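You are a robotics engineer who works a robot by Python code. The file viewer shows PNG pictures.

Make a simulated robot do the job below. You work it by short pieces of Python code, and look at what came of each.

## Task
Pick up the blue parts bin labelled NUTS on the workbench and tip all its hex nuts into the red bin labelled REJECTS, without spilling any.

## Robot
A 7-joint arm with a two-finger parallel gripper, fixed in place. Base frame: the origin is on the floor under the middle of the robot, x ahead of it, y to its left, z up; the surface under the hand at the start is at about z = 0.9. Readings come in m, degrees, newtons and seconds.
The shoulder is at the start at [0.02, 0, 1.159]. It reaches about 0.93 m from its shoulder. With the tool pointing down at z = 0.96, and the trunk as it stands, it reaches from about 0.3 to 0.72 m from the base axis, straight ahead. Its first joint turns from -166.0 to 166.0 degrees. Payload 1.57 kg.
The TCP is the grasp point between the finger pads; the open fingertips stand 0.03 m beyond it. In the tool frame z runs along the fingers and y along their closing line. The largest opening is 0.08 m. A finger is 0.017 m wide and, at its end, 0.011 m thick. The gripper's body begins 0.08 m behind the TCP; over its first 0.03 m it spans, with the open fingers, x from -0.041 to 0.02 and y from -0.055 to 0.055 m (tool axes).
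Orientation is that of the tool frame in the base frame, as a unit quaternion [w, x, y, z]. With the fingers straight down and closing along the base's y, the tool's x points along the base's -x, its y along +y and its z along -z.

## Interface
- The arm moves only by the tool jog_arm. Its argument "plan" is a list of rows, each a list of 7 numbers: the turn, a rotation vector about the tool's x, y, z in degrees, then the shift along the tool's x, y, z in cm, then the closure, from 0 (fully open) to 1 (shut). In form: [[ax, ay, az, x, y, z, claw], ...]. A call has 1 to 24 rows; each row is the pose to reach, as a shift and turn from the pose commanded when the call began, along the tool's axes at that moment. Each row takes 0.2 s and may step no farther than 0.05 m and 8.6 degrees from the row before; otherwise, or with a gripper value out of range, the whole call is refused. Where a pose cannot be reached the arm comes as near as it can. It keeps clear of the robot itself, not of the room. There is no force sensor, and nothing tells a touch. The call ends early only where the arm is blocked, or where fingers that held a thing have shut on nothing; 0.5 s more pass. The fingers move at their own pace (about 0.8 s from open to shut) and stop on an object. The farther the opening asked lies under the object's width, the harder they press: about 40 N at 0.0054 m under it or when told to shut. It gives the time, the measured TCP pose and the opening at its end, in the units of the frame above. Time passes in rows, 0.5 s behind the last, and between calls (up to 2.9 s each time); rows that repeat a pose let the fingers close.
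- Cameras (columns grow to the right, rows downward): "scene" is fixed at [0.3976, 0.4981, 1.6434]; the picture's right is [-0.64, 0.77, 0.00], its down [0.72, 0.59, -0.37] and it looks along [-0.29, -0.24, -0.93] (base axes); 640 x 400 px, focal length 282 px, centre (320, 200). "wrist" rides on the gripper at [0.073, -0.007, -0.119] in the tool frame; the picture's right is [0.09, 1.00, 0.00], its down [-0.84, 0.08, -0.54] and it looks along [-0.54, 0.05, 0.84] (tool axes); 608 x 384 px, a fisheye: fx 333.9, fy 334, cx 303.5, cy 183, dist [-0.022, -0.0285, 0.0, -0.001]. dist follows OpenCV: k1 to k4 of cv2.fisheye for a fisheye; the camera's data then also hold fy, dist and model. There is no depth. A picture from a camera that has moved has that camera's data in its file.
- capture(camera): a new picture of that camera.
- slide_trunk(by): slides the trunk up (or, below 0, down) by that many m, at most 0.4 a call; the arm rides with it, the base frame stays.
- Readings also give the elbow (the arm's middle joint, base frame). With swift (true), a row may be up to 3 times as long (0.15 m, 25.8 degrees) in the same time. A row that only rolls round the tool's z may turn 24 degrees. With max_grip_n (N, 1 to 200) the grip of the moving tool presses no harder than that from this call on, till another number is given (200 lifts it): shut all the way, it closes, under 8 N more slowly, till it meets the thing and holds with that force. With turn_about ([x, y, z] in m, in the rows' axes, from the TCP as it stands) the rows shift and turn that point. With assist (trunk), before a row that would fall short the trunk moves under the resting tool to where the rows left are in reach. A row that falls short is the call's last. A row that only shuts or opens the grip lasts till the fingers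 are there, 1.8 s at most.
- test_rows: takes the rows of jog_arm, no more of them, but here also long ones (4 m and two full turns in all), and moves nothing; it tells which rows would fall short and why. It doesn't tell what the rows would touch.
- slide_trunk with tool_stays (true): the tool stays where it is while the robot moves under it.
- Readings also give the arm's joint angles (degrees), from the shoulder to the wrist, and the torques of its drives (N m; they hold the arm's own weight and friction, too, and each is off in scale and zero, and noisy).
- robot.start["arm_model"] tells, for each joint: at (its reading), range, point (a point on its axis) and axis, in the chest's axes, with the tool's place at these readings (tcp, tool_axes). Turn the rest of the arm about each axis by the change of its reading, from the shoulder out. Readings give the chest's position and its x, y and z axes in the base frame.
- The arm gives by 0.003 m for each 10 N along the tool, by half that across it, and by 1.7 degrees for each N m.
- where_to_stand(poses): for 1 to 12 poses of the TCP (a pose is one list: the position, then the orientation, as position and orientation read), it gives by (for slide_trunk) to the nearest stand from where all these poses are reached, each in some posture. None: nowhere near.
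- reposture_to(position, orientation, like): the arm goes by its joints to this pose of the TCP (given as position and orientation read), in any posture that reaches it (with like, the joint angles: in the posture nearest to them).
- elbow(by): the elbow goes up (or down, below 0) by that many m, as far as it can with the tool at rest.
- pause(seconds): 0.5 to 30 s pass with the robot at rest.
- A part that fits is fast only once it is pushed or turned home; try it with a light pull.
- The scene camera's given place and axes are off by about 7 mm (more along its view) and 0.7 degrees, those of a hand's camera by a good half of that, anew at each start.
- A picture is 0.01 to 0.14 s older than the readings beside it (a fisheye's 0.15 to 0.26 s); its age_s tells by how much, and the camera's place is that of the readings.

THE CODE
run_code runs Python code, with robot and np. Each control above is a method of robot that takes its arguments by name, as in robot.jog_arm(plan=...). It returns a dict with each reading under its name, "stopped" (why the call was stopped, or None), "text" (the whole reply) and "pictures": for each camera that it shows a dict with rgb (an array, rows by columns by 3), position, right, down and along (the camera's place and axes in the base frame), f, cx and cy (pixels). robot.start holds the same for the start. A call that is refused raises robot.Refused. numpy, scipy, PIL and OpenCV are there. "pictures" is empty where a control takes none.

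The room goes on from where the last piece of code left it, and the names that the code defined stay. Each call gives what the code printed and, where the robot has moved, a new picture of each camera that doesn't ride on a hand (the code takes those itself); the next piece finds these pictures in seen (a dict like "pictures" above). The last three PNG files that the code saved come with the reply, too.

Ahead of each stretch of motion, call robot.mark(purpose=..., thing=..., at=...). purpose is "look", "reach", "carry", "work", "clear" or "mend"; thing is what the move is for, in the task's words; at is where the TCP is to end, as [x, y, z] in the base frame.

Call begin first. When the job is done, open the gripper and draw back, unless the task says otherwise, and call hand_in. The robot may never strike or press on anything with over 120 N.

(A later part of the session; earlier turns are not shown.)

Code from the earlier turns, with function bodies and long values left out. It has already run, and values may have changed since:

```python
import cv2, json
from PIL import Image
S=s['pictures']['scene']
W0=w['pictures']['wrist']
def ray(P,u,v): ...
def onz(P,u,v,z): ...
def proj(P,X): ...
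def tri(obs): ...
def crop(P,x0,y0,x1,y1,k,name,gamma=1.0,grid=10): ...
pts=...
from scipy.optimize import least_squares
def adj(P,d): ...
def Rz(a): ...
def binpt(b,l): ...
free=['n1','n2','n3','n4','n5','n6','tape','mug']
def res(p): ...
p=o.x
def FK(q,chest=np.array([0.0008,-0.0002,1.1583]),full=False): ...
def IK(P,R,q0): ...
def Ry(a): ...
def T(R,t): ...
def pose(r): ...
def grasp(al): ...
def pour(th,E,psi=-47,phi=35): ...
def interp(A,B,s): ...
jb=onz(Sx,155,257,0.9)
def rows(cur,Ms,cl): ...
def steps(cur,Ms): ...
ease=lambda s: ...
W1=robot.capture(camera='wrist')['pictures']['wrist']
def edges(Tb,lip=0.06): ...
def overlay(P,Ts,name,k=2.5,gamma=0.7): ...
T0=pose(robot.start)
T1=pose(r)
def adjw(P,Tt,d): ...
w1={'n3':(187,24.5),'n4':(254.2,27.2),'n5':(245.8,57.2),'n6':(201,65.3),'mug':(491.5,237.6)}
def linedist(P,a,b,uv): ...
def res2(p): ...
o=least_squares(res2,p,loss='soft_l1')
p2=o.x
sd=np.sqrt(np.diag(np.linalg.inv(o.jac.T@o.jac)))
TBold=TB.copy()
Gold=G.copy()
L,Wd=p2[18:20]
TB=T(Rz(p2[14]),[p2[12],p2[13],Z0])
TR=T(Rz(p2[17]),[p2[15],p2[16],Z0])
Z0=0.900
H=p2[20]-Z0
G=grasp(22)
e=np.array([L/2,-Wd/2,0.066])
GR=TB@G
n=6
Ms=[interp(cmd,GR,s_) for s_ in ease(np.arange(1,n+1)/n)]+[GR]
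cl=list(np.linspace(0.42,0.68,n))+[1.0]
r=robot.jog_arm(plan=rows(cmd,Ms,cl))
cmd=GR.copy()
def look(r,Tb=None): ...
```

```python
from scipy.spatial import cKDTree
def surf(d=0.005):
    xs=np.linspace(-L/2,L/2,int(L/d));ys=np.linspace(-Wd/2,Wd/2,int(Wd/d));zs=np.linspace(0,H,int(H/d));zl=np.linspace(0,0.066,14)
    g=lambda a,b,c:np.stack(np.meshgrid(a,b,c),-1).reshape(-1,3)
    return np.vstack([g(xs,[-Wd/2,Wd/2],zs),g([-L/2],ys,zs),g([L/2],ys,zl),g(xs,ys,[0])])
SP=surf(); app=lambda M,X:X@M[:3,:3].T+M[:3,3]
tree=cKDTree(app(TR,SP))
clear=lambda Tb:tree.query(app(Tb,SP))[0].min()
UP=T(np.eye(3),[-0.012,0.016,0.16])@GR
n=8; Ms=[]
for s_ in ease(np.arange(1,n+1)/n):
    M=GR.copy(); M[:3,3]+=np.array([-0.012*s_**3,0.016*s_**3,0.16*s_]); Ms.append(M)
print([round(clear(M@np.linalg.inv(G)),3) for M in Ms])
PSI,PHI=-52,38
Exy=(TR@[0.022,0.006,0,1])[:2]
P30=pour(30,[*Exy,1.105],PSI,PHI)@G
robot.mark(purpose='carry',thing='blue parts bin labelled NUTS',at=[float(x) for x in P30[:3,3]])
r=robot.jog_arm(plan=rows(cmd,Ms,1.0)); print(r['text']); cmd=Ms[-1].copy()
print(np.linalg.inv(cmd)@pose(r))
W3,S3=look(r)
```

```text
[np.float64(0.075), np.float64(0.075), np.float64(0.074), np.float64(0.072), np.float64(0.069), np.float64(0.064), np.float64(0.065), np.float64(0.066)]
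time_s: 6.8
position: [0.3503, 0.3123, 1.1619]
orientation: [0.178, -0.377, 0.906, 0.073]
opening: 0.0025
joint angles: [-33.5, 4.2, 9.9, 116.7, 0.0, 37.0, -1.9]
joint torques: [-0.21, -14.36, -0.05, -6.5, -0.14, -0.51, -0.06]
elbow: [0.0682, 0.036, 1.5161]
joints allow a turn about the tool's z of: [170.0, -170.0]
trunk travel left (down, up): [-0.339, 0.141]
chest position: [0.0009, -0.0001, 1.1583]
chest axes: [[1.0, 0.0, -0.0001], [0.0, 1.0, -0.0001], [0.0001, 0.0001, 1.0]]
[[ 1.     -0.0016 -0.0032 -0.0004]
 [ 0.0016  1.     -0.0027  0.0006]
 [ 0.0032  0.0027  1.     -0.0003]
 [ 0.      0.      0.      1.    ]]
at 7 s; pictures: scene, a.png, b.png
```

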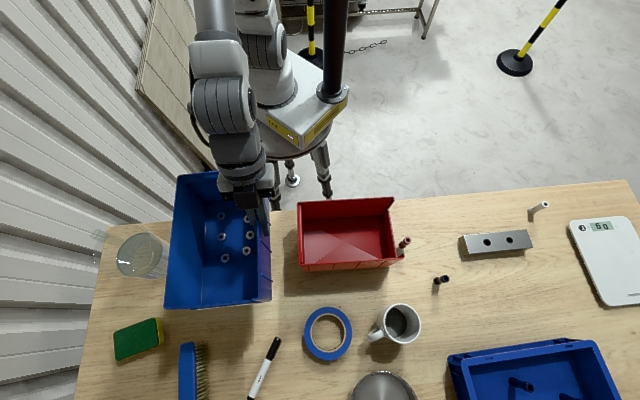

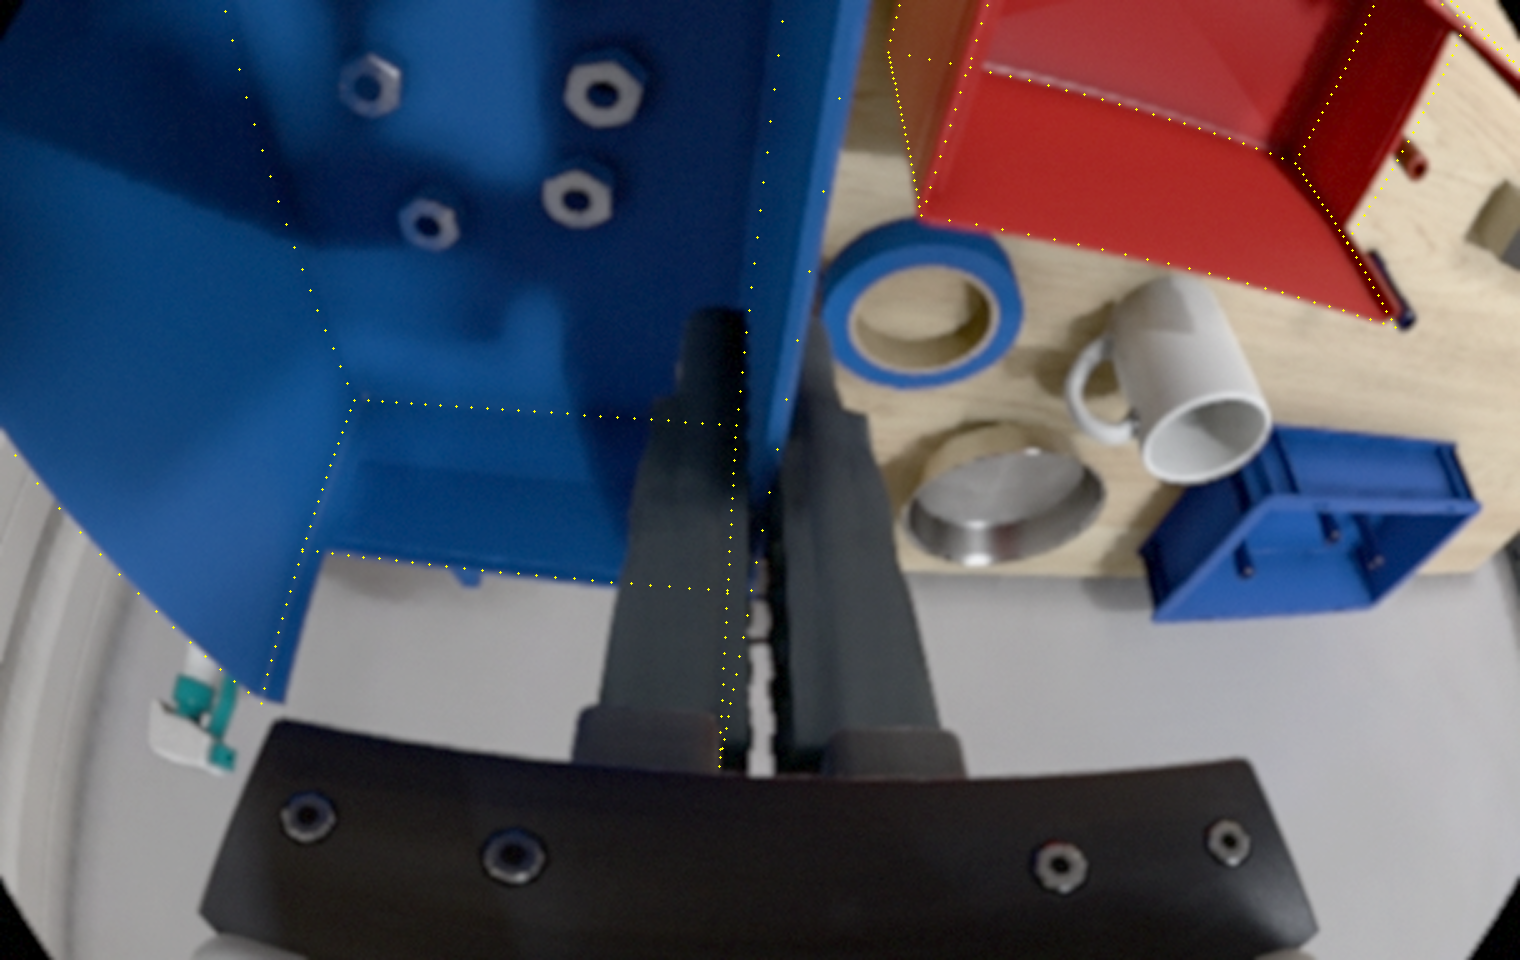

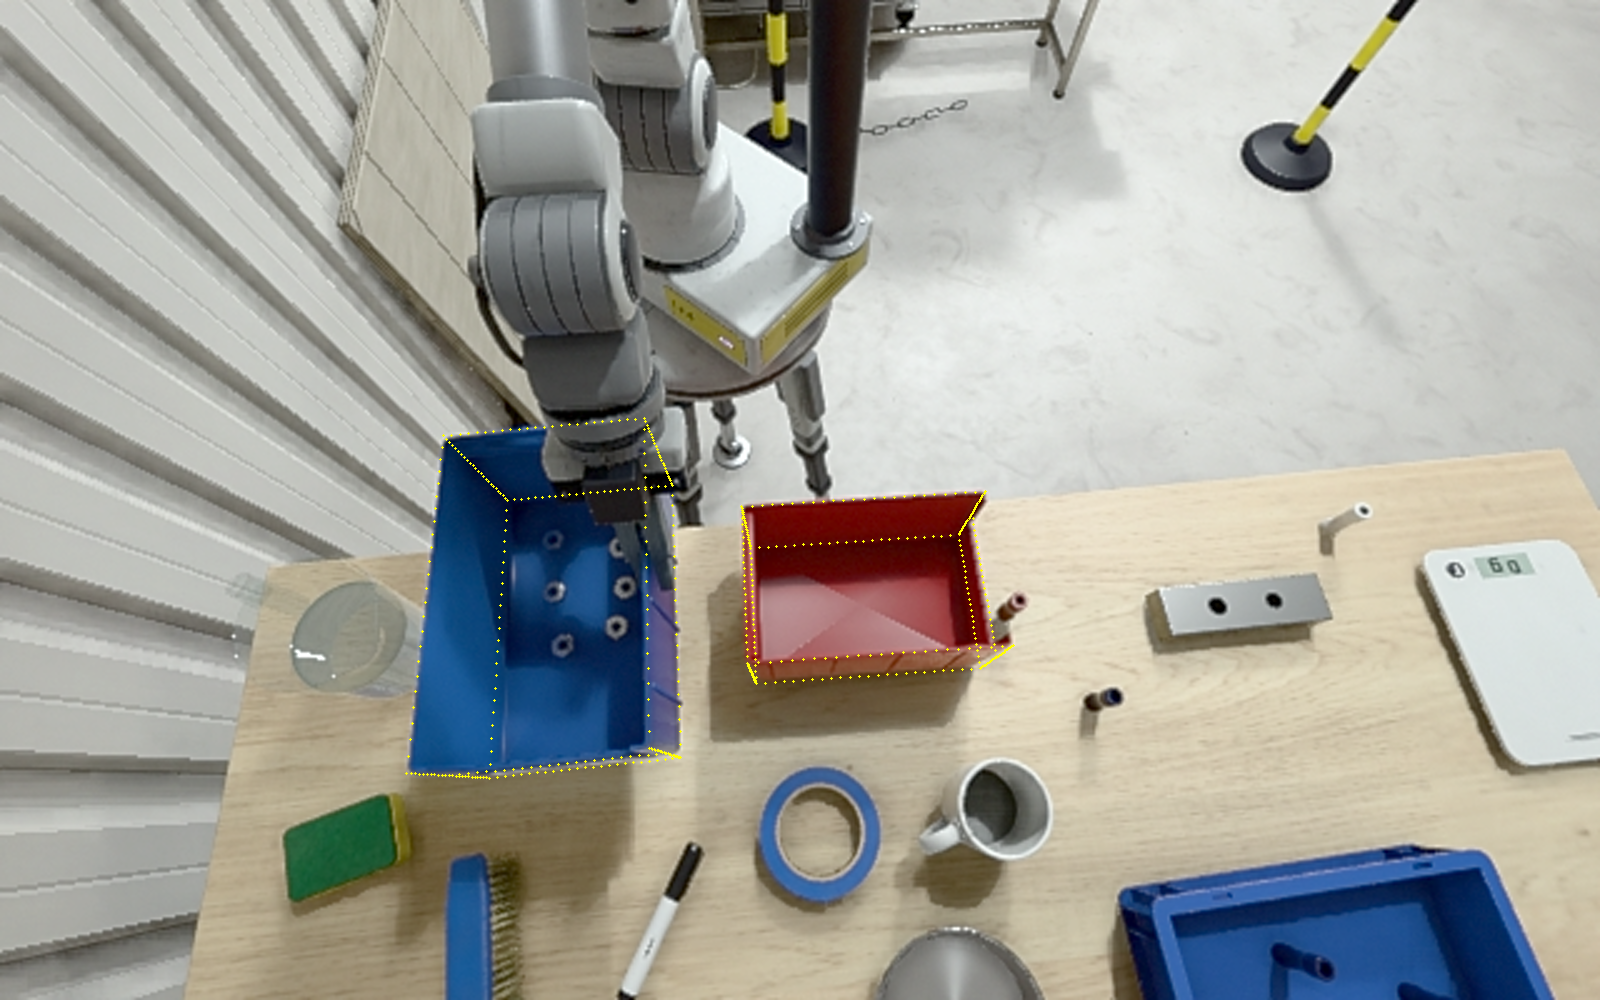

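```python
Gi=np.linalg.inv(G); Tb0=cmd@Gi; E0=app(Tb0,e[None])[0]; psi0=p2[14]-PHI
from scipy.interpolate import PchipInterpolator as PC
Ez=PC([0,15,30,50,70,90,110,130,150],[E0[2],1.122,1.105,1.07,1.04,1.022,1.02,1.03,1.05])
cs=lambda x:ease(np.clip(x,0,1))
n=24; Ms=[];info=[]
thf=PC([0,3,9,14,19,23,24],[0,0.5,10,25,48,68,70])
for i in range(1,n+1):
    s_=cs(i/15); th=float(thf(i))
    E=np.r_[E0[:2]*(1-s_)+Exy*s_,Ez(th)]
    Tb=pour(th,E,psi0+(PSI-psi0)*s_,PHI); Ms.append(Tb@G); info.append((th,clear(Tb),app(Tb,SP)[:,2].min()))
st=steps(cmd,Ms); q=np.array(r['joint angles'])
for M,a,b in zip(Ms,info,st):
    q,er=IK(M[:3,3],M[:3,:3],q); print(np.round(a,3),np.round(b,3),np.round(M[:3,3],3),np.round(q),round(er,1))
later=[]
for th in range(80,151,10):
    Tb=pour(th,[*Exy,Ez(th)],PSI,PHI);M=Tb@G;later.append(M)
    q,er=IK(M[:3,3],M[:3,:3],q); print(th,round(clear(Tb),3),round(app(Tb,SP)[:,2].min(),3),np.round(M[:3,3],3),np.round(q),round(er,1),np.round(FK(q,full=True)[2][5][0],3))
print(robot.test_rows(plan=rows(cmd,Ms[1::2]+later,1.0))['text'])
```

```text
[0.068 0.062 1.06 ] [0.006 0.759] [0.346 0.316 1.162] [-34.   4.  10. 117.  -1.  37.   0.] 0.0
[0.247 0.05  1.06 ] [0.017 2.134] [0.335 0.328 1.162] [-37.   4.  11. 116.  -4.  38.   8.] 0.0
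[0.5   0.039 1.06 ] [0.026 3.296] [0.317 0.347 1.163] [-40.   5.  12. 116.  -9.  39.  19.] 0.0
[1.105 0.039 1.06 ] [0.032 4.278] [0.295 0.37  1.165] [-44.   6.  13. 114. -13.  41.  31.] 0.0
[2.279 0.041 1.06 ] [0.036 5.109] [0.272 0.398 1.169] [-49.   8.  14. 110. -17.  45.  44.] 0.0
[3.888 0.041 1.06 ] [0.039 5.73 ] [0.247 0.427 1.174] [-54.  11.  15. 105. -19.  50.  55.] 0.0
[5.8  0.04 1.06] [0.039 6.122] [0.224 0.457 1.18 ] [-59.  15.  15.  99. -20.  55.  65.] 0.0
[7.882 0.036 1.059] [0.037 6.277] [0.202 0.486 1.186] [-63.  18.  15.  93. -20.  59.  73.] 0.0
[10.     0.04   1.059] [0.034 6.19 ] [0.182 0.513 1.192] [-66.  22.  15.  87. -19.  63.  81.] 0.0
[12.318  0.042  1.059] [0.03  5.968] [0.164 0.537 1.198] [-69.  25.  14.  81. -19.  67.  88.] 0.0
[15.043  0.045  1.058] [0.025 5.67 ] [0.15  0.555 1.206] [-71.  27.  14.  76. -17.  69.  94.] 0.0
[18.11   0.048  1.057] [0.019 5.228] [0.139 0.569 1.213] [-72.  28.  14.  73. -16.  70.  98.] 0.0
[21.451  0.05   1.055] [0.013 4.686] [0.132 0.578 1.219] [-72.  28.  14.  72. -14.  69. 101.] 0.0
[25.     0.05   1.052] [0.007 4.137] [0.129 0.58  1.224] [-71.  27.  14.  73. -12.  66. 103.] 0.0
[28.948  0.05   1.049] [0.007 4.02 ] [0.132 0.576 1.229] [-69.  25.  15.  76.  -9.  63. 102.] 0.0
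[33.407  0.049  1.045] [0.011 4.459] [0.138 0.568 1.234] [-65.  22.  16.  80.  -4.  58.  99.] 0.0
[38.192  0.046  1.04 ] [0.012 4.785] [0.145 0.559 1.237] [-61.  19.  18.  85.   2.  53.  94.] 0.0
[43.118  0.044  1.034] [0.013 4.926] [0.153 0.549 1.238] [-56.  17.  19.  90.   9.  49.  88.] 0.0
[48.     0.042  1.029] [0.014 4.882] [0.161 0.538 1.238] [-51.  14.  21.  94.  17.  45.  80.] 0.0
[53.331  0.04   1.025] [0.016 5.331] [0.171 0.526 1.238] [-45.  12.  22.  99.  28.  43.  70.] 0.0
[59.084  0.039  1.021] [0.018 5.753] [0.182 0.512 1.236] [-39.  11.  24. 104.  40.  42.  58.] 0.0
[64.295  0.038  1.019] [0.017 5.211] [0.192 0.499 1.234] [-35.  10.  24. 108.  52.  43.  46.] 0.0
[68.     0.038  1.018] [0.012 3.705] [0.2   0.489 1.232] [-32.  10.  24. 110.  59.  45.  39.] 0.0
[70.     0.038  1.017] [0.007 2.   ] [0.204 0.484 1.231] [-30.  10.  24. 111.  62.  46.  35.] 0.0
80 0.04 1.017 [0.225 0.457 1.222] [-23.  12.  23. 117.  76.  54.  19.] 0.0 [0.303 0.273 1.324]
90 0.044 1.022 [0.245 0.431 1.212] [-18.  16.  22. 120.  84.  63.   8.] 0.0 [0.333 0.235 1.278]
100 0.041 1.011 [0.265 0.405 1.202] [-13.  22.  21. 122.  87.  73.  -0.] 0.0 [0.358 0.202 1.231]
110 0.033 1.0 [0.284 0.381 1.186] [ -9.  30.  21. 122.  88.  82.  -6.] 0.0 [0.378 0.177 1.177]
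120 0.026 0.995 [0.301 0.36  1.17 ] [ -5.  39.  21. 121.  88.  90. -11.] 0.0 [0.392 0.159 1.123]
130 0.021 0.993 [0.315 0.341 1.153] [ -3.  48.  22. 119.  87.  97. -13.] 0.0 [0.399 0.15  1.07 ]
140 0.016 0.994 [0.327 0.326 1.133] [ -2.  57.  23. 116.  85. 104. -15.] 0.0 [0.4   0.148 1.016]
150 0.013 1.0 [0.336 0.315 1.114] [ -1.  66.  24. 112.  85. 110. -16.] 0.0 [0.394 0.156 0.967]
every row is in reach
at 7 s; pictures: scene
```

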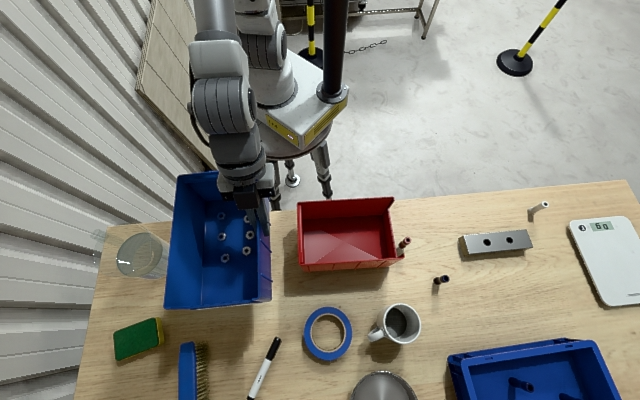

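```python
robot.mark(purpose='carry',thing='blue parts bin labelled NUTS',at=[float(x) for x in Ms[-1][:3,3]])
r=robot.jog_arm(plan=rows(cmd,Ms,1.0)); print(r['text']); cmd=Ms[-1].copy()
print(np.linalg.inv(cmd)@pose(r))
W4,S4=look(r)
```

```text
time_s: 12.3
position: [0.203, 0.4829, 1.2322]
orientation: [-0.241, 0.172, 0.877, 0.378]
opening: 0.0025
joint angles: [-24.4, 10.5, 30.4, 111.2, 60.5, 44.9, 35.8]
joint torques: [0.73, -12.96, 0.47, -6.72, 0.95, 0.34, 0.16]
elbow: [0.1005, 0.0541, 1.507]
joints allow a turn about the tool's z of: [140.0, -210.0]
trunk travel left (down, up): [-0.339, 0.141]
chest position: [0.0008, 0.0, 1.1583]
chest axes: [[1.0, 0.0, 0.0], [0.0, 1.0, -0.0002], [0.0, 0.0002, 1.0]]
[[ 1.      0.0074 -0.002   0.0016]
 [-0.0074  1.     -0.004  -0.0002]
 [ 0.002   0.004   1.     -0.0013]
 [ 0.      0.      0.      1.    ]]
at 12 s; pictures: scene, a.png, b.png
```

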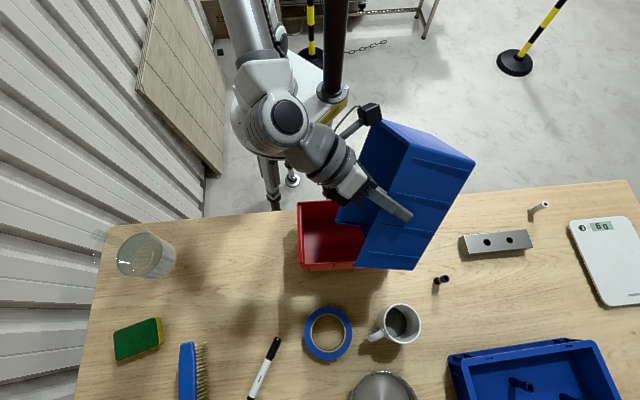

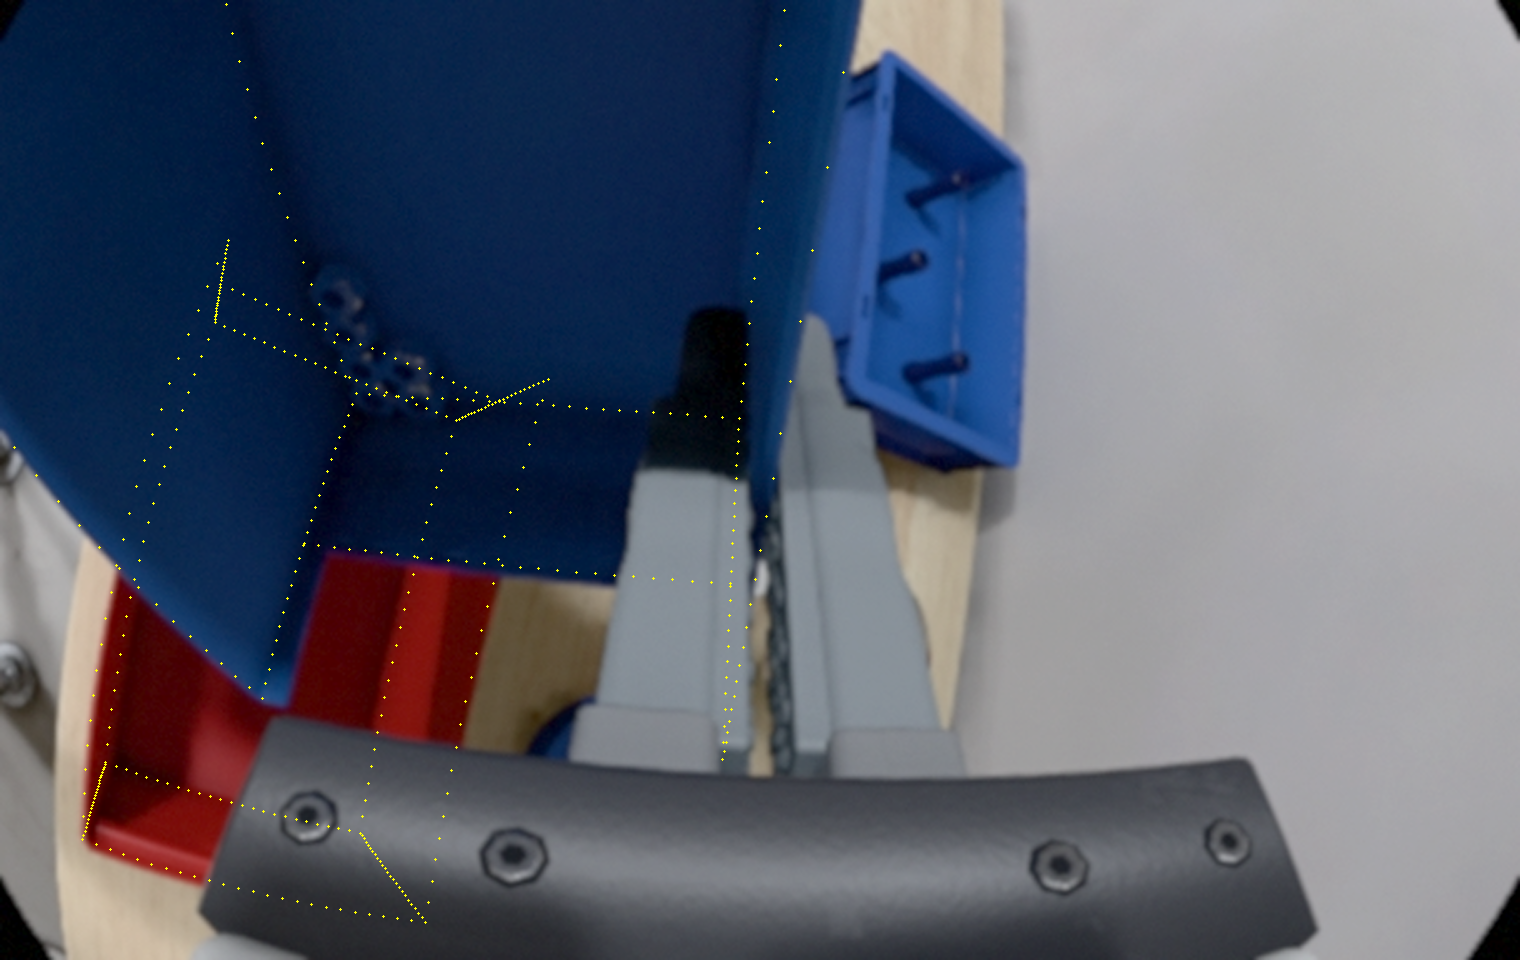

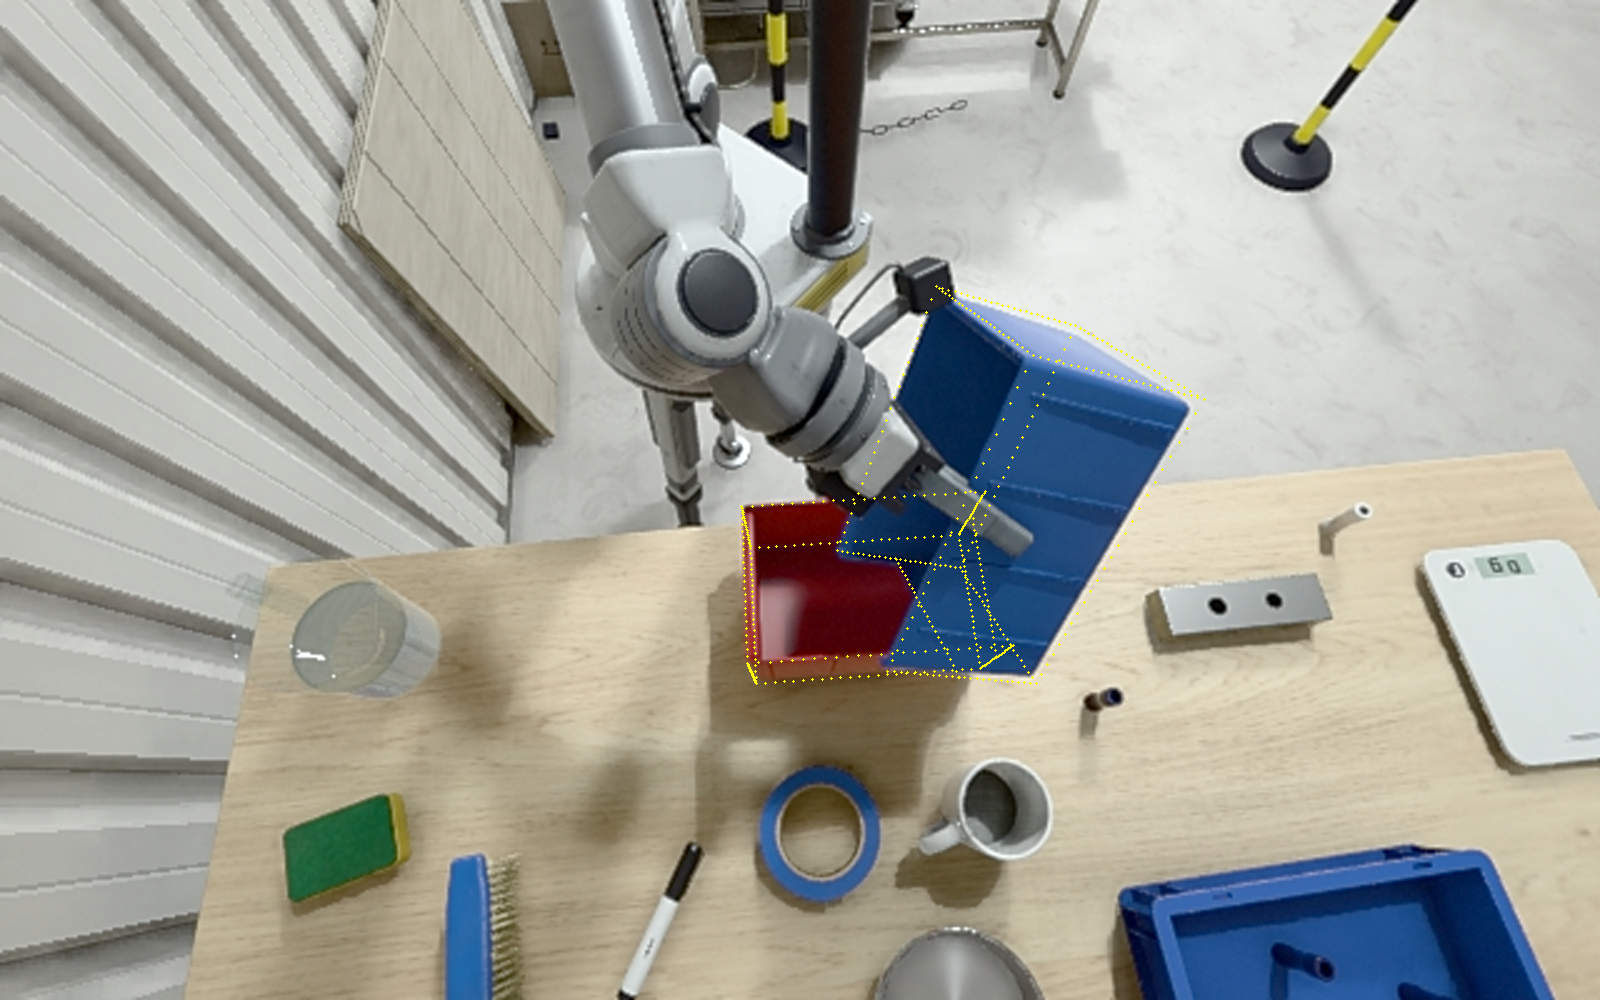

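```python
n=20; thf=PC([0,1,3,6,12,18,20],[70,72.5,82,96,113,127,130])
Ms=[pour(float(thf(i)),[*Exy,Ez(thf(i))],PSI,PHI)@G for i in range(1,n+1)]
print(steps(cmd,Ms).max(0))
robot.mark(purpose='work',thing='hex nuts into the red bin labelled REJECTS',at=[float(x) for x in Ms[-1][:3,3]])
r=robot.jog_arm(plan=rows(cmd,Ms,1.0)); print(r['text']); cmd=Ms[-1].copy()
print(np.linalg.inv(cmd)@pose(r))
W5,S5=look(r)
crop(W5,0,0,608,384,2.5,'a.png',0.55,50)
crop(S5,200,140,440,300,6,'b.png',0.6,20)
```

```text
[0.0181 5.136 ]
time_s: 16.8
position: [0.3159, 0.3411, 1.1526]
orientation: [-0.548, 0.171, 0.536, 0.619]
opening: 0.0025
joint angles: [-0.3, 49.0, 25.0, 118.3, 85.0, 94.6, -13.2]
joint torques: [-0.2, -19.98, 3.53, -2.5, 0.52, 1.28, 0.21]
elbow: [0.3083, 0.0159, 1.3719]
joints allow a turn about the tool's z of: [180.0, -160.0]
trunk travel left (down, up): [-0.339, 0.141]
chest position: [0.0008, -0.0001, 1.1582]
chest axes: [[1.0, 0.0, 0.0], [0.0, 1.0, -0.0001], [0.0, 0.0001, 1.0]]
[[ 1.      0.0037 -0.0011 -0.0002]
 [-0.0037  1.     -0.0044  0.0003]
 [ 0.0011  0.0044  1.     -0.0003]
 [ 0.      0.      0.      1.    ]]
at 17 s; pictures: scene, a.png, b.png
```

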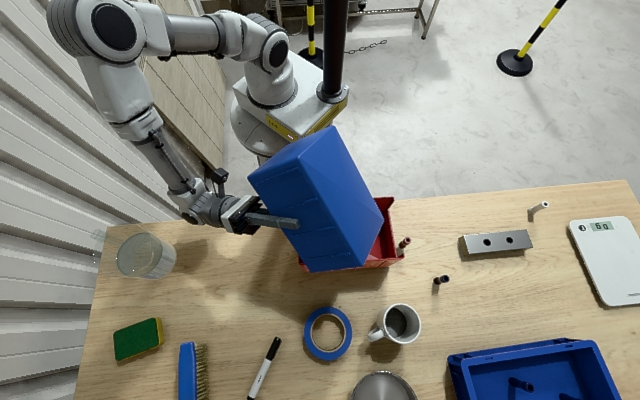

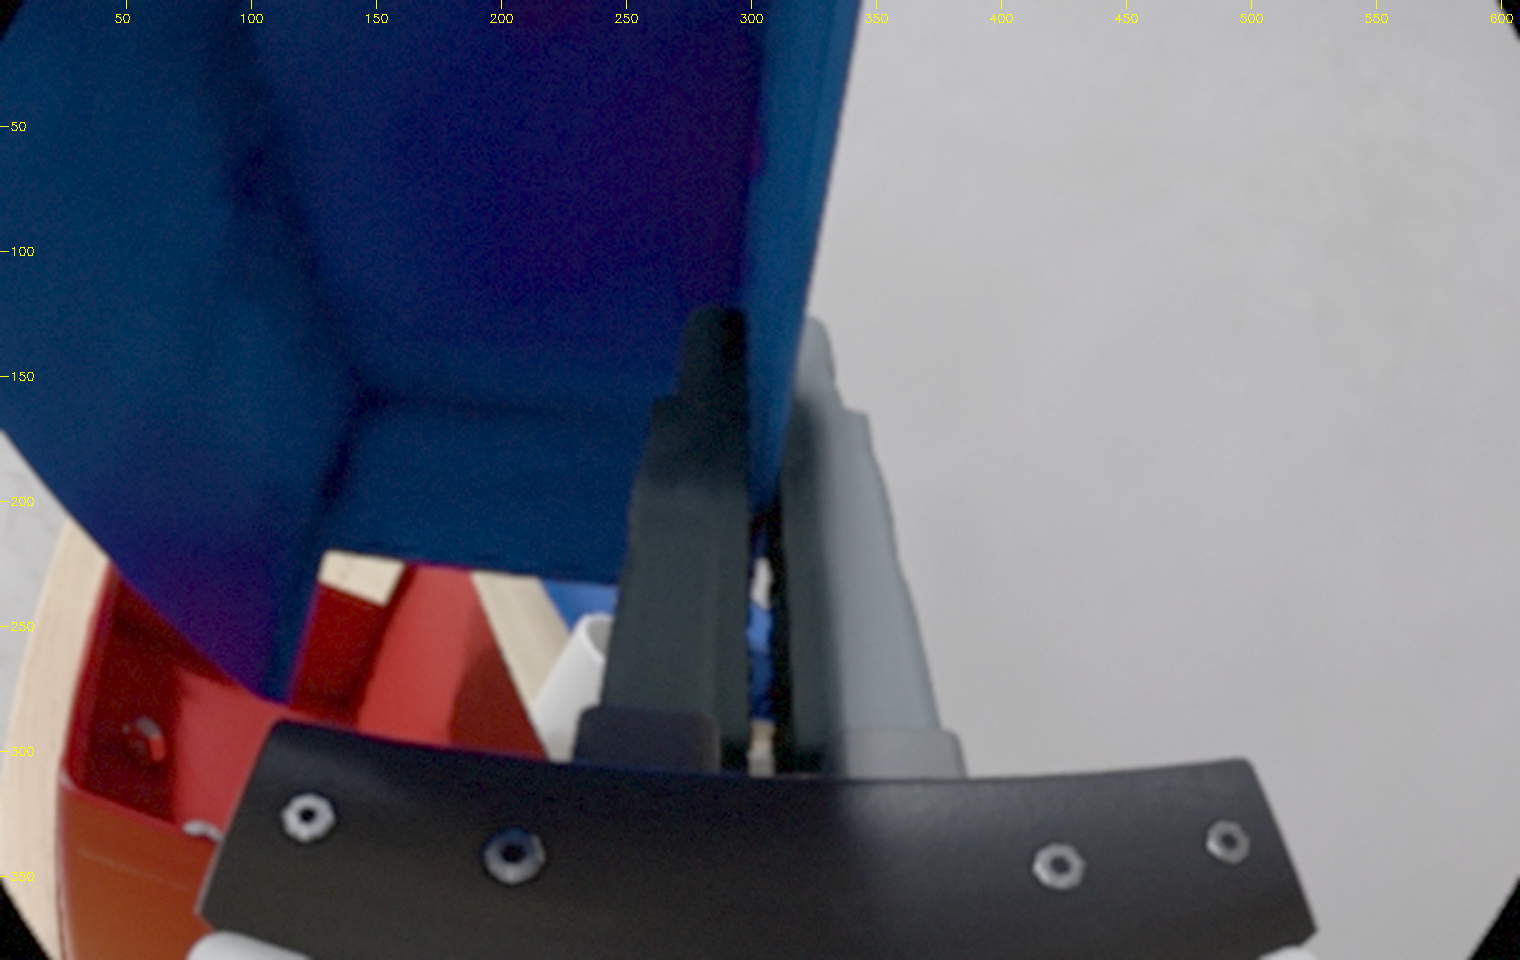

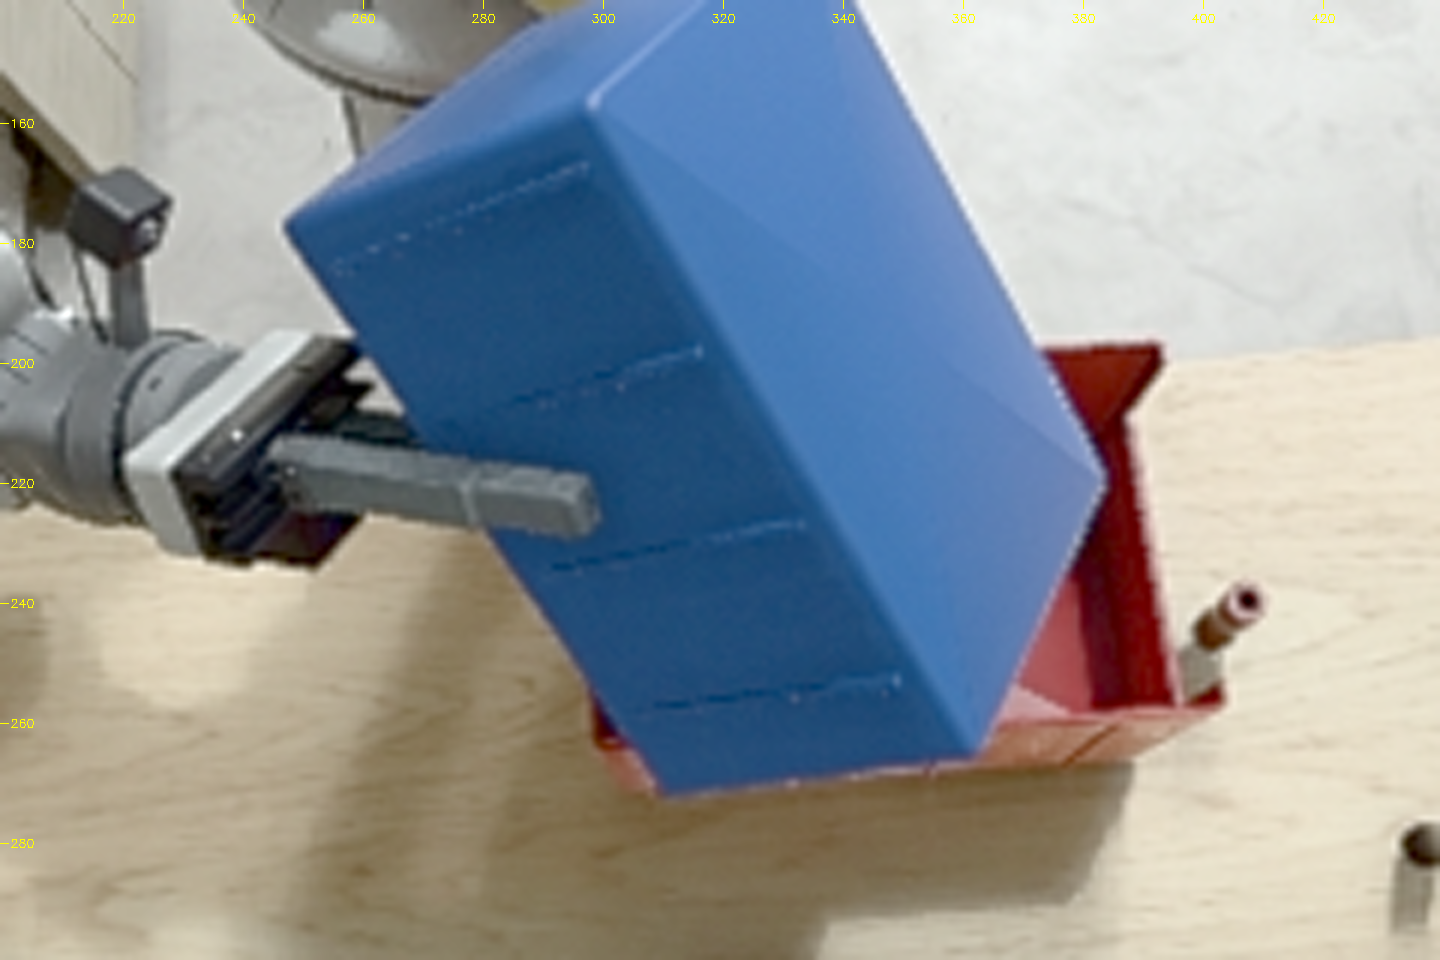

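```python
n=24
v=np.minimum(np.minimum(np.arange(1,n+1)/4.5,(n+1-np.arange(1,n+1))/3.5),1); sr=np.cumsum(v)/v.sum()
zf=PC([0,1,4,8,13,18,22,24],[cmd[2,3],cmd[2,3]+0.010,1.225,1.262,1.27,1.225,1.16,1.14])
Ms=[];q=np.array(r['joint angles'])
def bottle(Tb):
    X=app(Tb,SP); return np.hypot(np.maximum(np.linalg.norm(X[:,:2]-jb[:2],axis=1)-0.058,0),np.maximum(X[:,2]-1.125,0)).min()
for i in range(n):
    M=interp(cmd,GR,sr[i]); M[2,3]=zf(i+1); Ms.append(M)
for M,b in zip(Ms,steps(cmd,Ms)):
    Tb=M@Gi; q,er=IK(M[:3,3],M[:3,:3],q); X=app(Tb,SP)
    print(np.round(b,3),np.round([clear(Tb),bottle(Tb),X[:,2].min(),np.linalg.norm(X[:,:2]-[0.02,0],axis=1).min()],3),np.round(M[:3,3],3),np.round(q),round(er,1))
print(robot.test_rows(plan=rows(cmd,Ms,1.0))['text'])
```

```text
[0.01  1.453] [0.027 0.267 1.    0.272] [0.316 0.341 1.163] [ -0.  47.  25. 119.  85.  94. -12.] 0.0
[0.019 2.906] [0.039 0.275 1.014 0.272] [0.317 0.34  1.182] [  0.  43.  25. 118.  85.  94. -10.] 0.0
[0.024 4.359] [0.054 0.286 1.032 0.272] [0.318 0.338 1.206] [  1.  38.  25. 117.  83.  94.  -7.] 0.0
[0.019 5.812] [0.052 0.294 1.043 0.272] [0.32  0.336 1.225] [  1.  34.  25. 115.  81.  93.  -5.] 0.0
[0.013 6.539] [0.037 0.299 1.049 0.274] [0.323 0.334 1.238] [  1.  31.  24. 112.  78.  92.  -3.] 0.0
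[0.011 6.539] [0.033 0.301 1.056 0.274] [0.325 0.332 1.249] [  0.  28.  24. 110.  74.  92.  -2.] 0.0
[0.009 6.539] [0.042 0.287 1.063 0.275] [0.327 0.33  1.257] [ -0.  26.  23. 107.  70.  91.  -2.] 0.0
[0.006 6.539] [0.047 0.269 1.068 0.275] [0.329 0.328 1.262] [ -1.  24.  22. 104.  66.  90.  -2.] 0.0
[0.004 6.539] [0.046 0.25  1.067 0.274] [0.332 0.325 1.265] [ -2.  22.  22. 102.  62.  89.  -2.] 0.0
[0.004 6.539] [0.042 0.232 1.061 0.273] [0.334 0.323 1.267] [ -2.  21.  21. 100.  58.  88.  -2.] 0.0
[0.004 6.539] [0.035 0.214 1.057 0.272] [0.336 0.321 1.269] [-3. 19. 21. 98. 54. 87. -3.] 0.0
[0.003 6.539] [0.034 0.197 1.055 0.273] [0.338 0.319 1.27 ] [-4. 18. 21. 97. 50. 86. -4.] 0.0
[0.003 6.539] [0.05  0.182 1.054 0.276] [0.341 0.317 1.27 ] [-5. 16. 21. 96. 46. 84. -4.] 0.0
[0.004 6.539] [0.067 0.168 1.053 0.281] [0.343 0.315 1.267] [-6. 15. 21. 95. 42. 82. -6.] 0.0
[0.008 6.539] [0.08  0.156 1.051 0.288] [0.345 0.312 1.26 ] [-7. 13. 21. 96. 38. 79. -7.] 0.0
[0.011 6.539] [0.089 0.146 1.047 0.297] [0.347 0.31  1.249] [-8. 12. 21. 97. 34. 75. -9.] 0.0
[0.012 6.539] [0.093 0.137 1.044 0.308] [0.35  0.308 1.237] [-10.  10.  21.  99.  30.  70. -11.] 0.0
[0.013 6.539] [0.093 0.131 1.044 0.319] [0.352 0.306 1.225] [-11.   9.  21. 102.  26.  65. -12.] 0.0
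[0.015 6.539] [0.087 0.124 1.043 0.326] [0.354 0.304 1.211] [-12.   8.  21. 105.  22.  60. -12.] 0.0
[0.018 6.539] [0.077 0.117 1.041 0.333] [0.356 0.302 1.193] [-13.   7.  22. 108.  18.  53. -12.] 0.0
[0.018 6.539] [0.072 0.11  1.04  0.337] [0.359 0.299 1.175] [-15.   6.  22. 112.  12.  46. -11.] 0.0
[0.015 5.605] [0.073 0.104 1.041 0.341] [0.361 0.297 1.16 ] [-17.   6.  22. 115.   7.  40.  -9.] 0.0
[0.011 3.737] [0.075 0.101 1.042 0.344] [0.362 0.296 1.149] [-18.   6.  22. 118.   2.  36.  -6.] 0.0
[0.009 1.868] [0.076 0.099 1.038 0.346] [0.363 0.296 1.14 ] [-19.   6.  22. 119.  -1.  34.  -4.] 0.0
every row is in reach
at 17 s; pictures: scene
```

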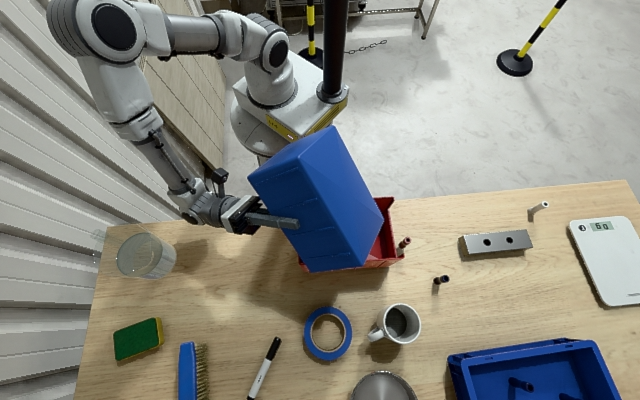

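```python
robot.mark(purpose='carry',thing='blue parts bin labelled NUTS',at=[float(x) for x in GR[:3,3]])
r=robot.jog_arm(plan=rows(cmd,Ms,1.0)); print(r['text']); cmd=Ms[-1].copy()
print(np.linalg.inv(cmd)@pose(r))
W6,S6=look(r)
crop(S6,150,160,430,330,6,'b.png',0.6,20)
```

```text
time_s: 22.3
position: [0.3622, 0.2959, 1.1402]
orientation: [0.173, -0.377, 0.907, 0.076]
opening: 0.0025
joint angles: [-18.7, 6.2, 22.2, 118.7, -0.3, 33.8, -4.8]
joint torques: [0.36, -12.72, -0.25, -6.51, 0.07, -0.41, -0.12]
elbow: [0.0825, 0.0356, 1.5129]
joints allow a turn about the tool's z of: [180.0, -220.0]
trunk travel left (down, up): [-0.339, 0.141]
chest position: [0.0009, -0.0002, 1.1582]
chest axes: [[1.0, 0.0, -0.0002], [0.0, 1.0, 0.0], [0.0002, 0.0, 1.0]]
[[ 1.     -0.0041  0.0039 -0.    ]
 [ 0.0041  1.      0.0064  0.0004]
 [-0.0039 -0.0063  1.     -0.0002]
 [ 0.      0.      0.      1.    ]]
at 22 s; pictures: scene, a.png, b.png
```

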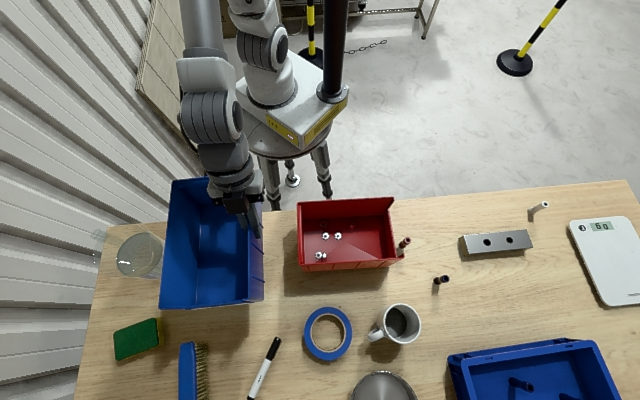

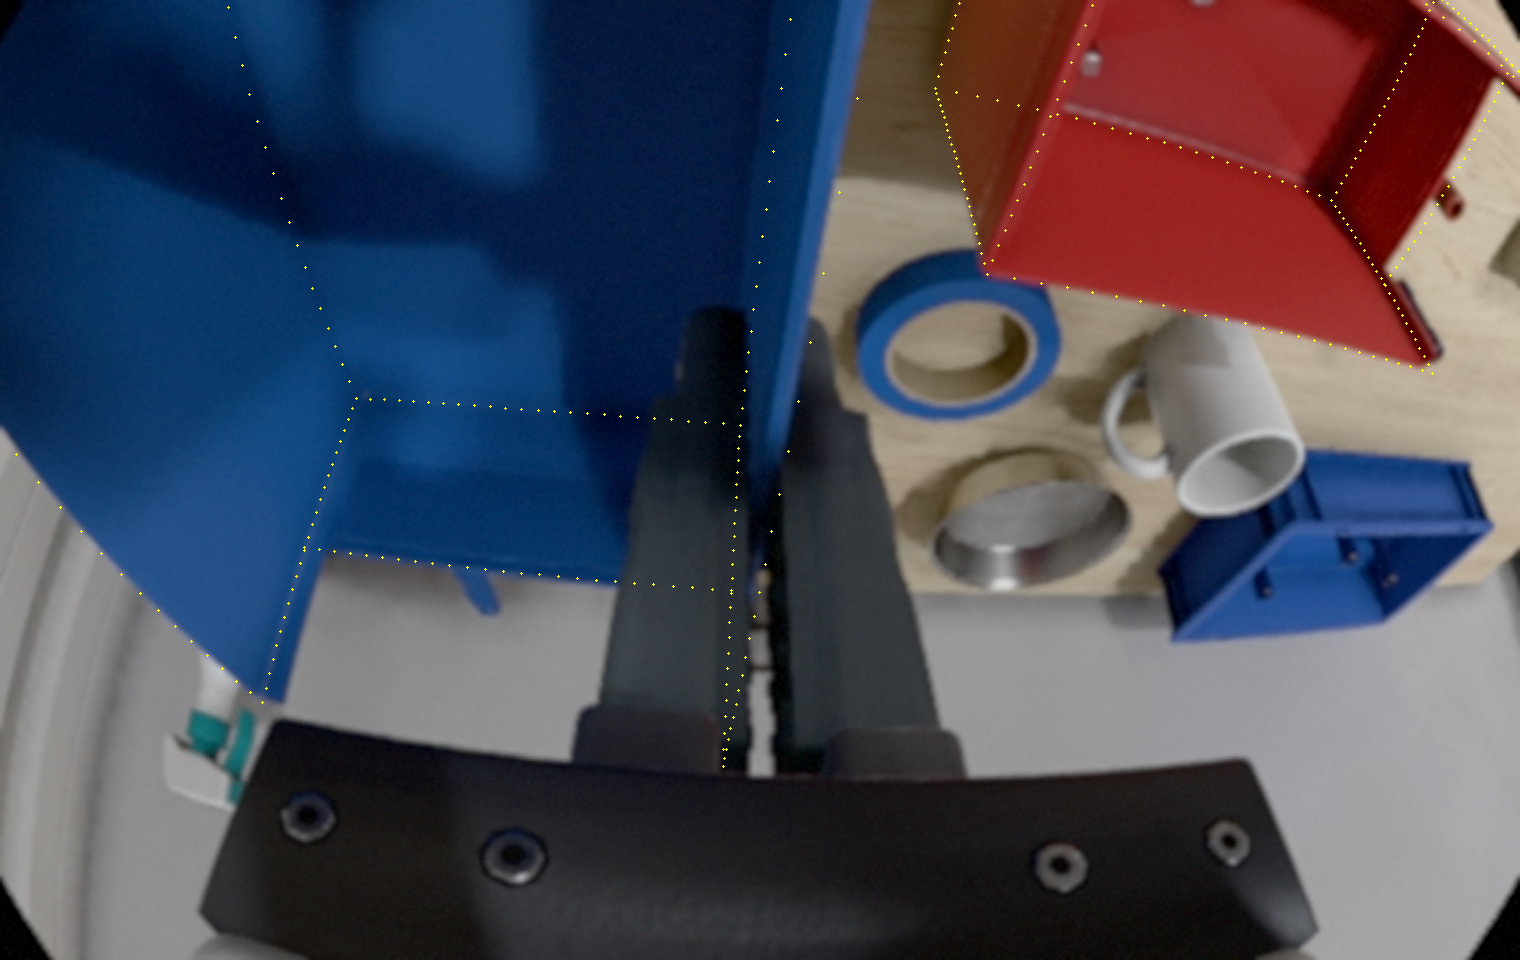

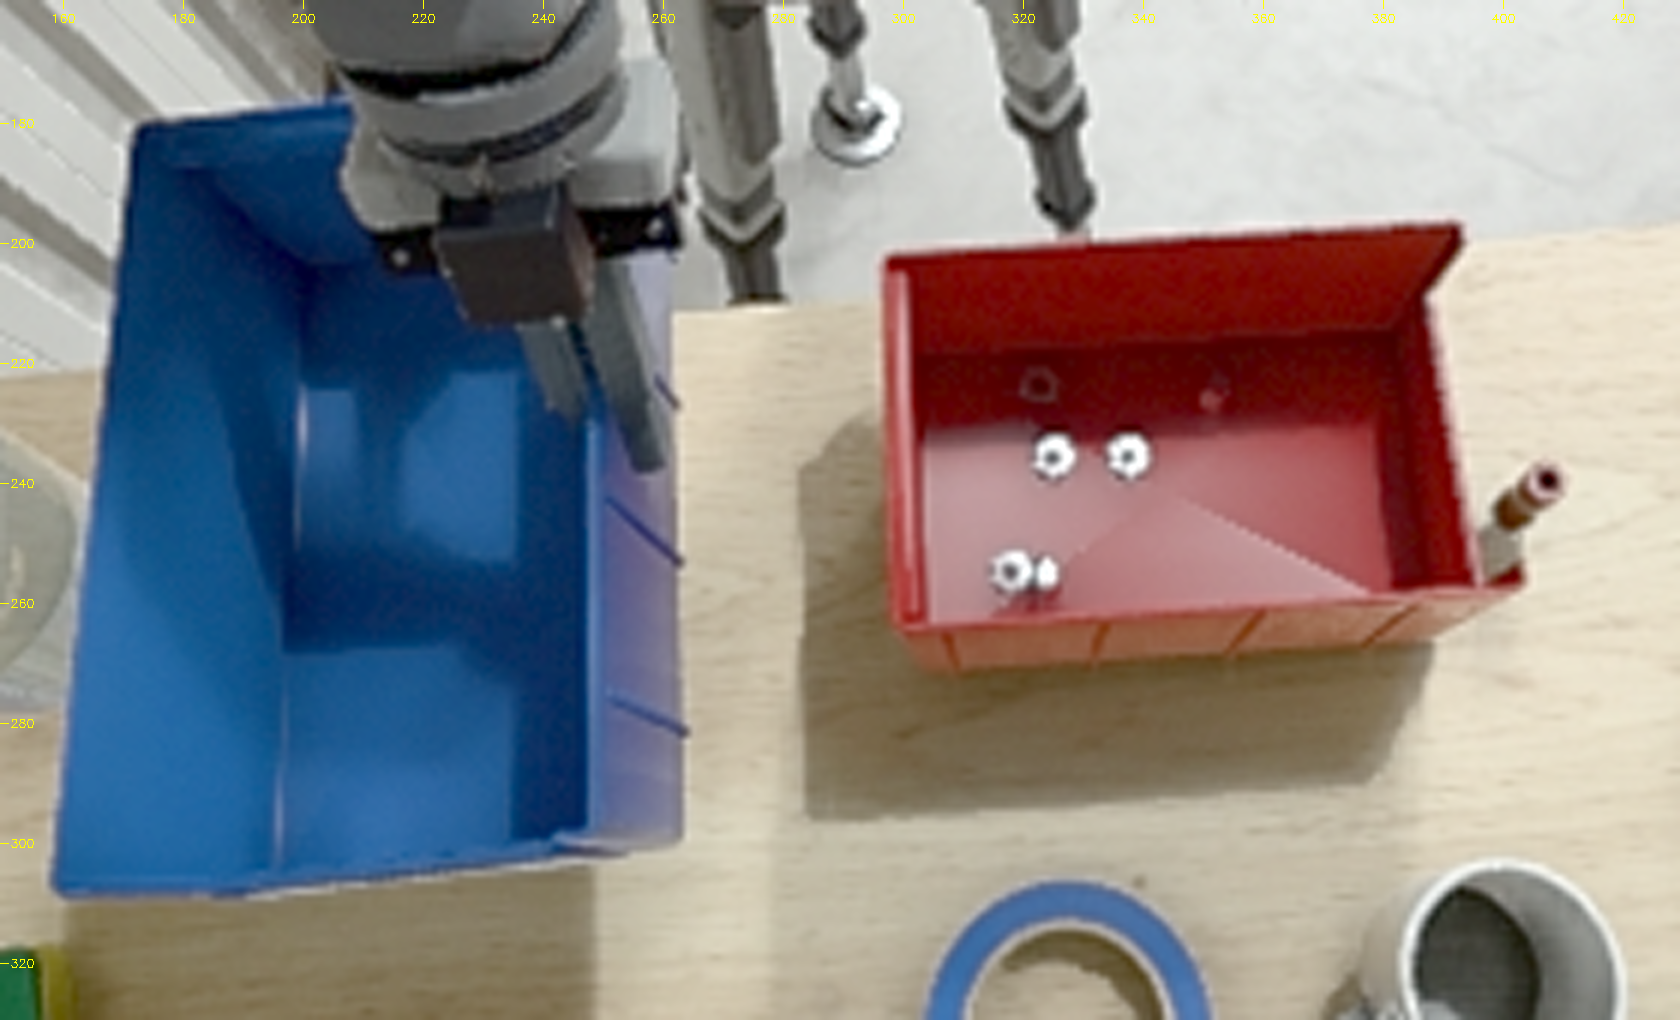

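```python
ss=[0.07,0.24,0.46,0.67,0.83,0.93,0.98,1.0]
Ms=[interp(cmd,GR,s_) for s_ in ss]
robot.mark(purpose='carry',thing='blue parts bin labelled NUTS',at=[float(x) for x in GR[:3,3]])
r=robot.jog_arm(plan=rows(cmd,Ms,1.0)); print(r['text']); cmd=GR.copy()
D=np.linalg.inv(cmd)@pose(r); print(D)
if r['stopped'] is None and np.linalg.norm(D[:3,3])<0.004:
    OUT=T(np.eye(3),[-0.015,-0.015,0.17])@GR
    n=7; Ms=[GR]+[interp(GR,OUT,s_) for s_ in ease(np.arange(1,n+1)/n)]
    robot.mark(purpose='clear',thing='blue parts bin labelled NUTS',at=[float(x) for x in OUT[:3,3]])
    r=robot.jog_arm(plan=rows(cmd,Ms,[0.55,0.4,0.25,0.1,0,0,0,0])); print(r['text']); cmd=OUT.copy()
W7,S7=look(r,TB)
crop(S7,290,190,410,280,10,'b.png',0.5,20)
Image.fromarray(cv2.resize(np.clip(np.abs(S7['rgb'].astype(int)-S['rgb'].astype(int))*3,0,255).astype(np.uint8),None,fx=2,fy=2)).save('c.png')
```

```text
time_s: 24.3
position: [0.3638, 0.296, 1.0028]
orientation: [0.178, -0.379, 0.905, 0.069]
opening: 0.0025
joint angles: [-29.9, 21.3, 11.4, 127.4, -14.5, 10.1, 8.1]
joint torques: [0.48, -14.8, 0.23, -3.69, 0.08, -0.22, 0.06]
elbow: [0.1568, 0.0846, 1.4835]
joints allow a turn about the tool's z of: [240.0, -230.0]
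trunk travel left (down, up): [-0.339, 0.141]
chest position: [0.0008, -0.0002, 1.1583]
chest axes: [[1.0, 0.0, 0.0001], [0.0, 1.0, 0.0], [-0.0001, 0.0, 1.0]]
[[ 1.      0.0042 -0.0003 -0.0015]
 [-0.0042  0.9999 -0.0091 -0.0006]
 [ 0.0002  0.0091  1.     -0.0008]
 [ 0.      0.      0.      1.    ]]
time_s: 26.9
position: [0.3475, 0.281, 1.1716]
orientation: [0.177, -0.378, 0.906, 0.073]
opening: 0.0801
joint angles: [-15.8, 0.1, 23.8, 119.5, 3.2, 38.5, -7.8]
joint torques: [-0.11, -9.05, -0.27, -5.45, 0.06, -0.23, 0.05]
elbow: [0.0466, 0.0194, 1.5183]
joints allow a turn about the tool's z of: [180.0, -160.0]
trunk travel left (down, up): [-0.339, 0.141]
chest position: [0.0008, -0.0002, 1.1582]
chest axes: [[1.0, 0.0, 0.0], [0.0, 1.0, 0.0], [0.0, 0.0, 1.0]]
at 27 s; pictures: scene, a.png, b.png, c.png
```

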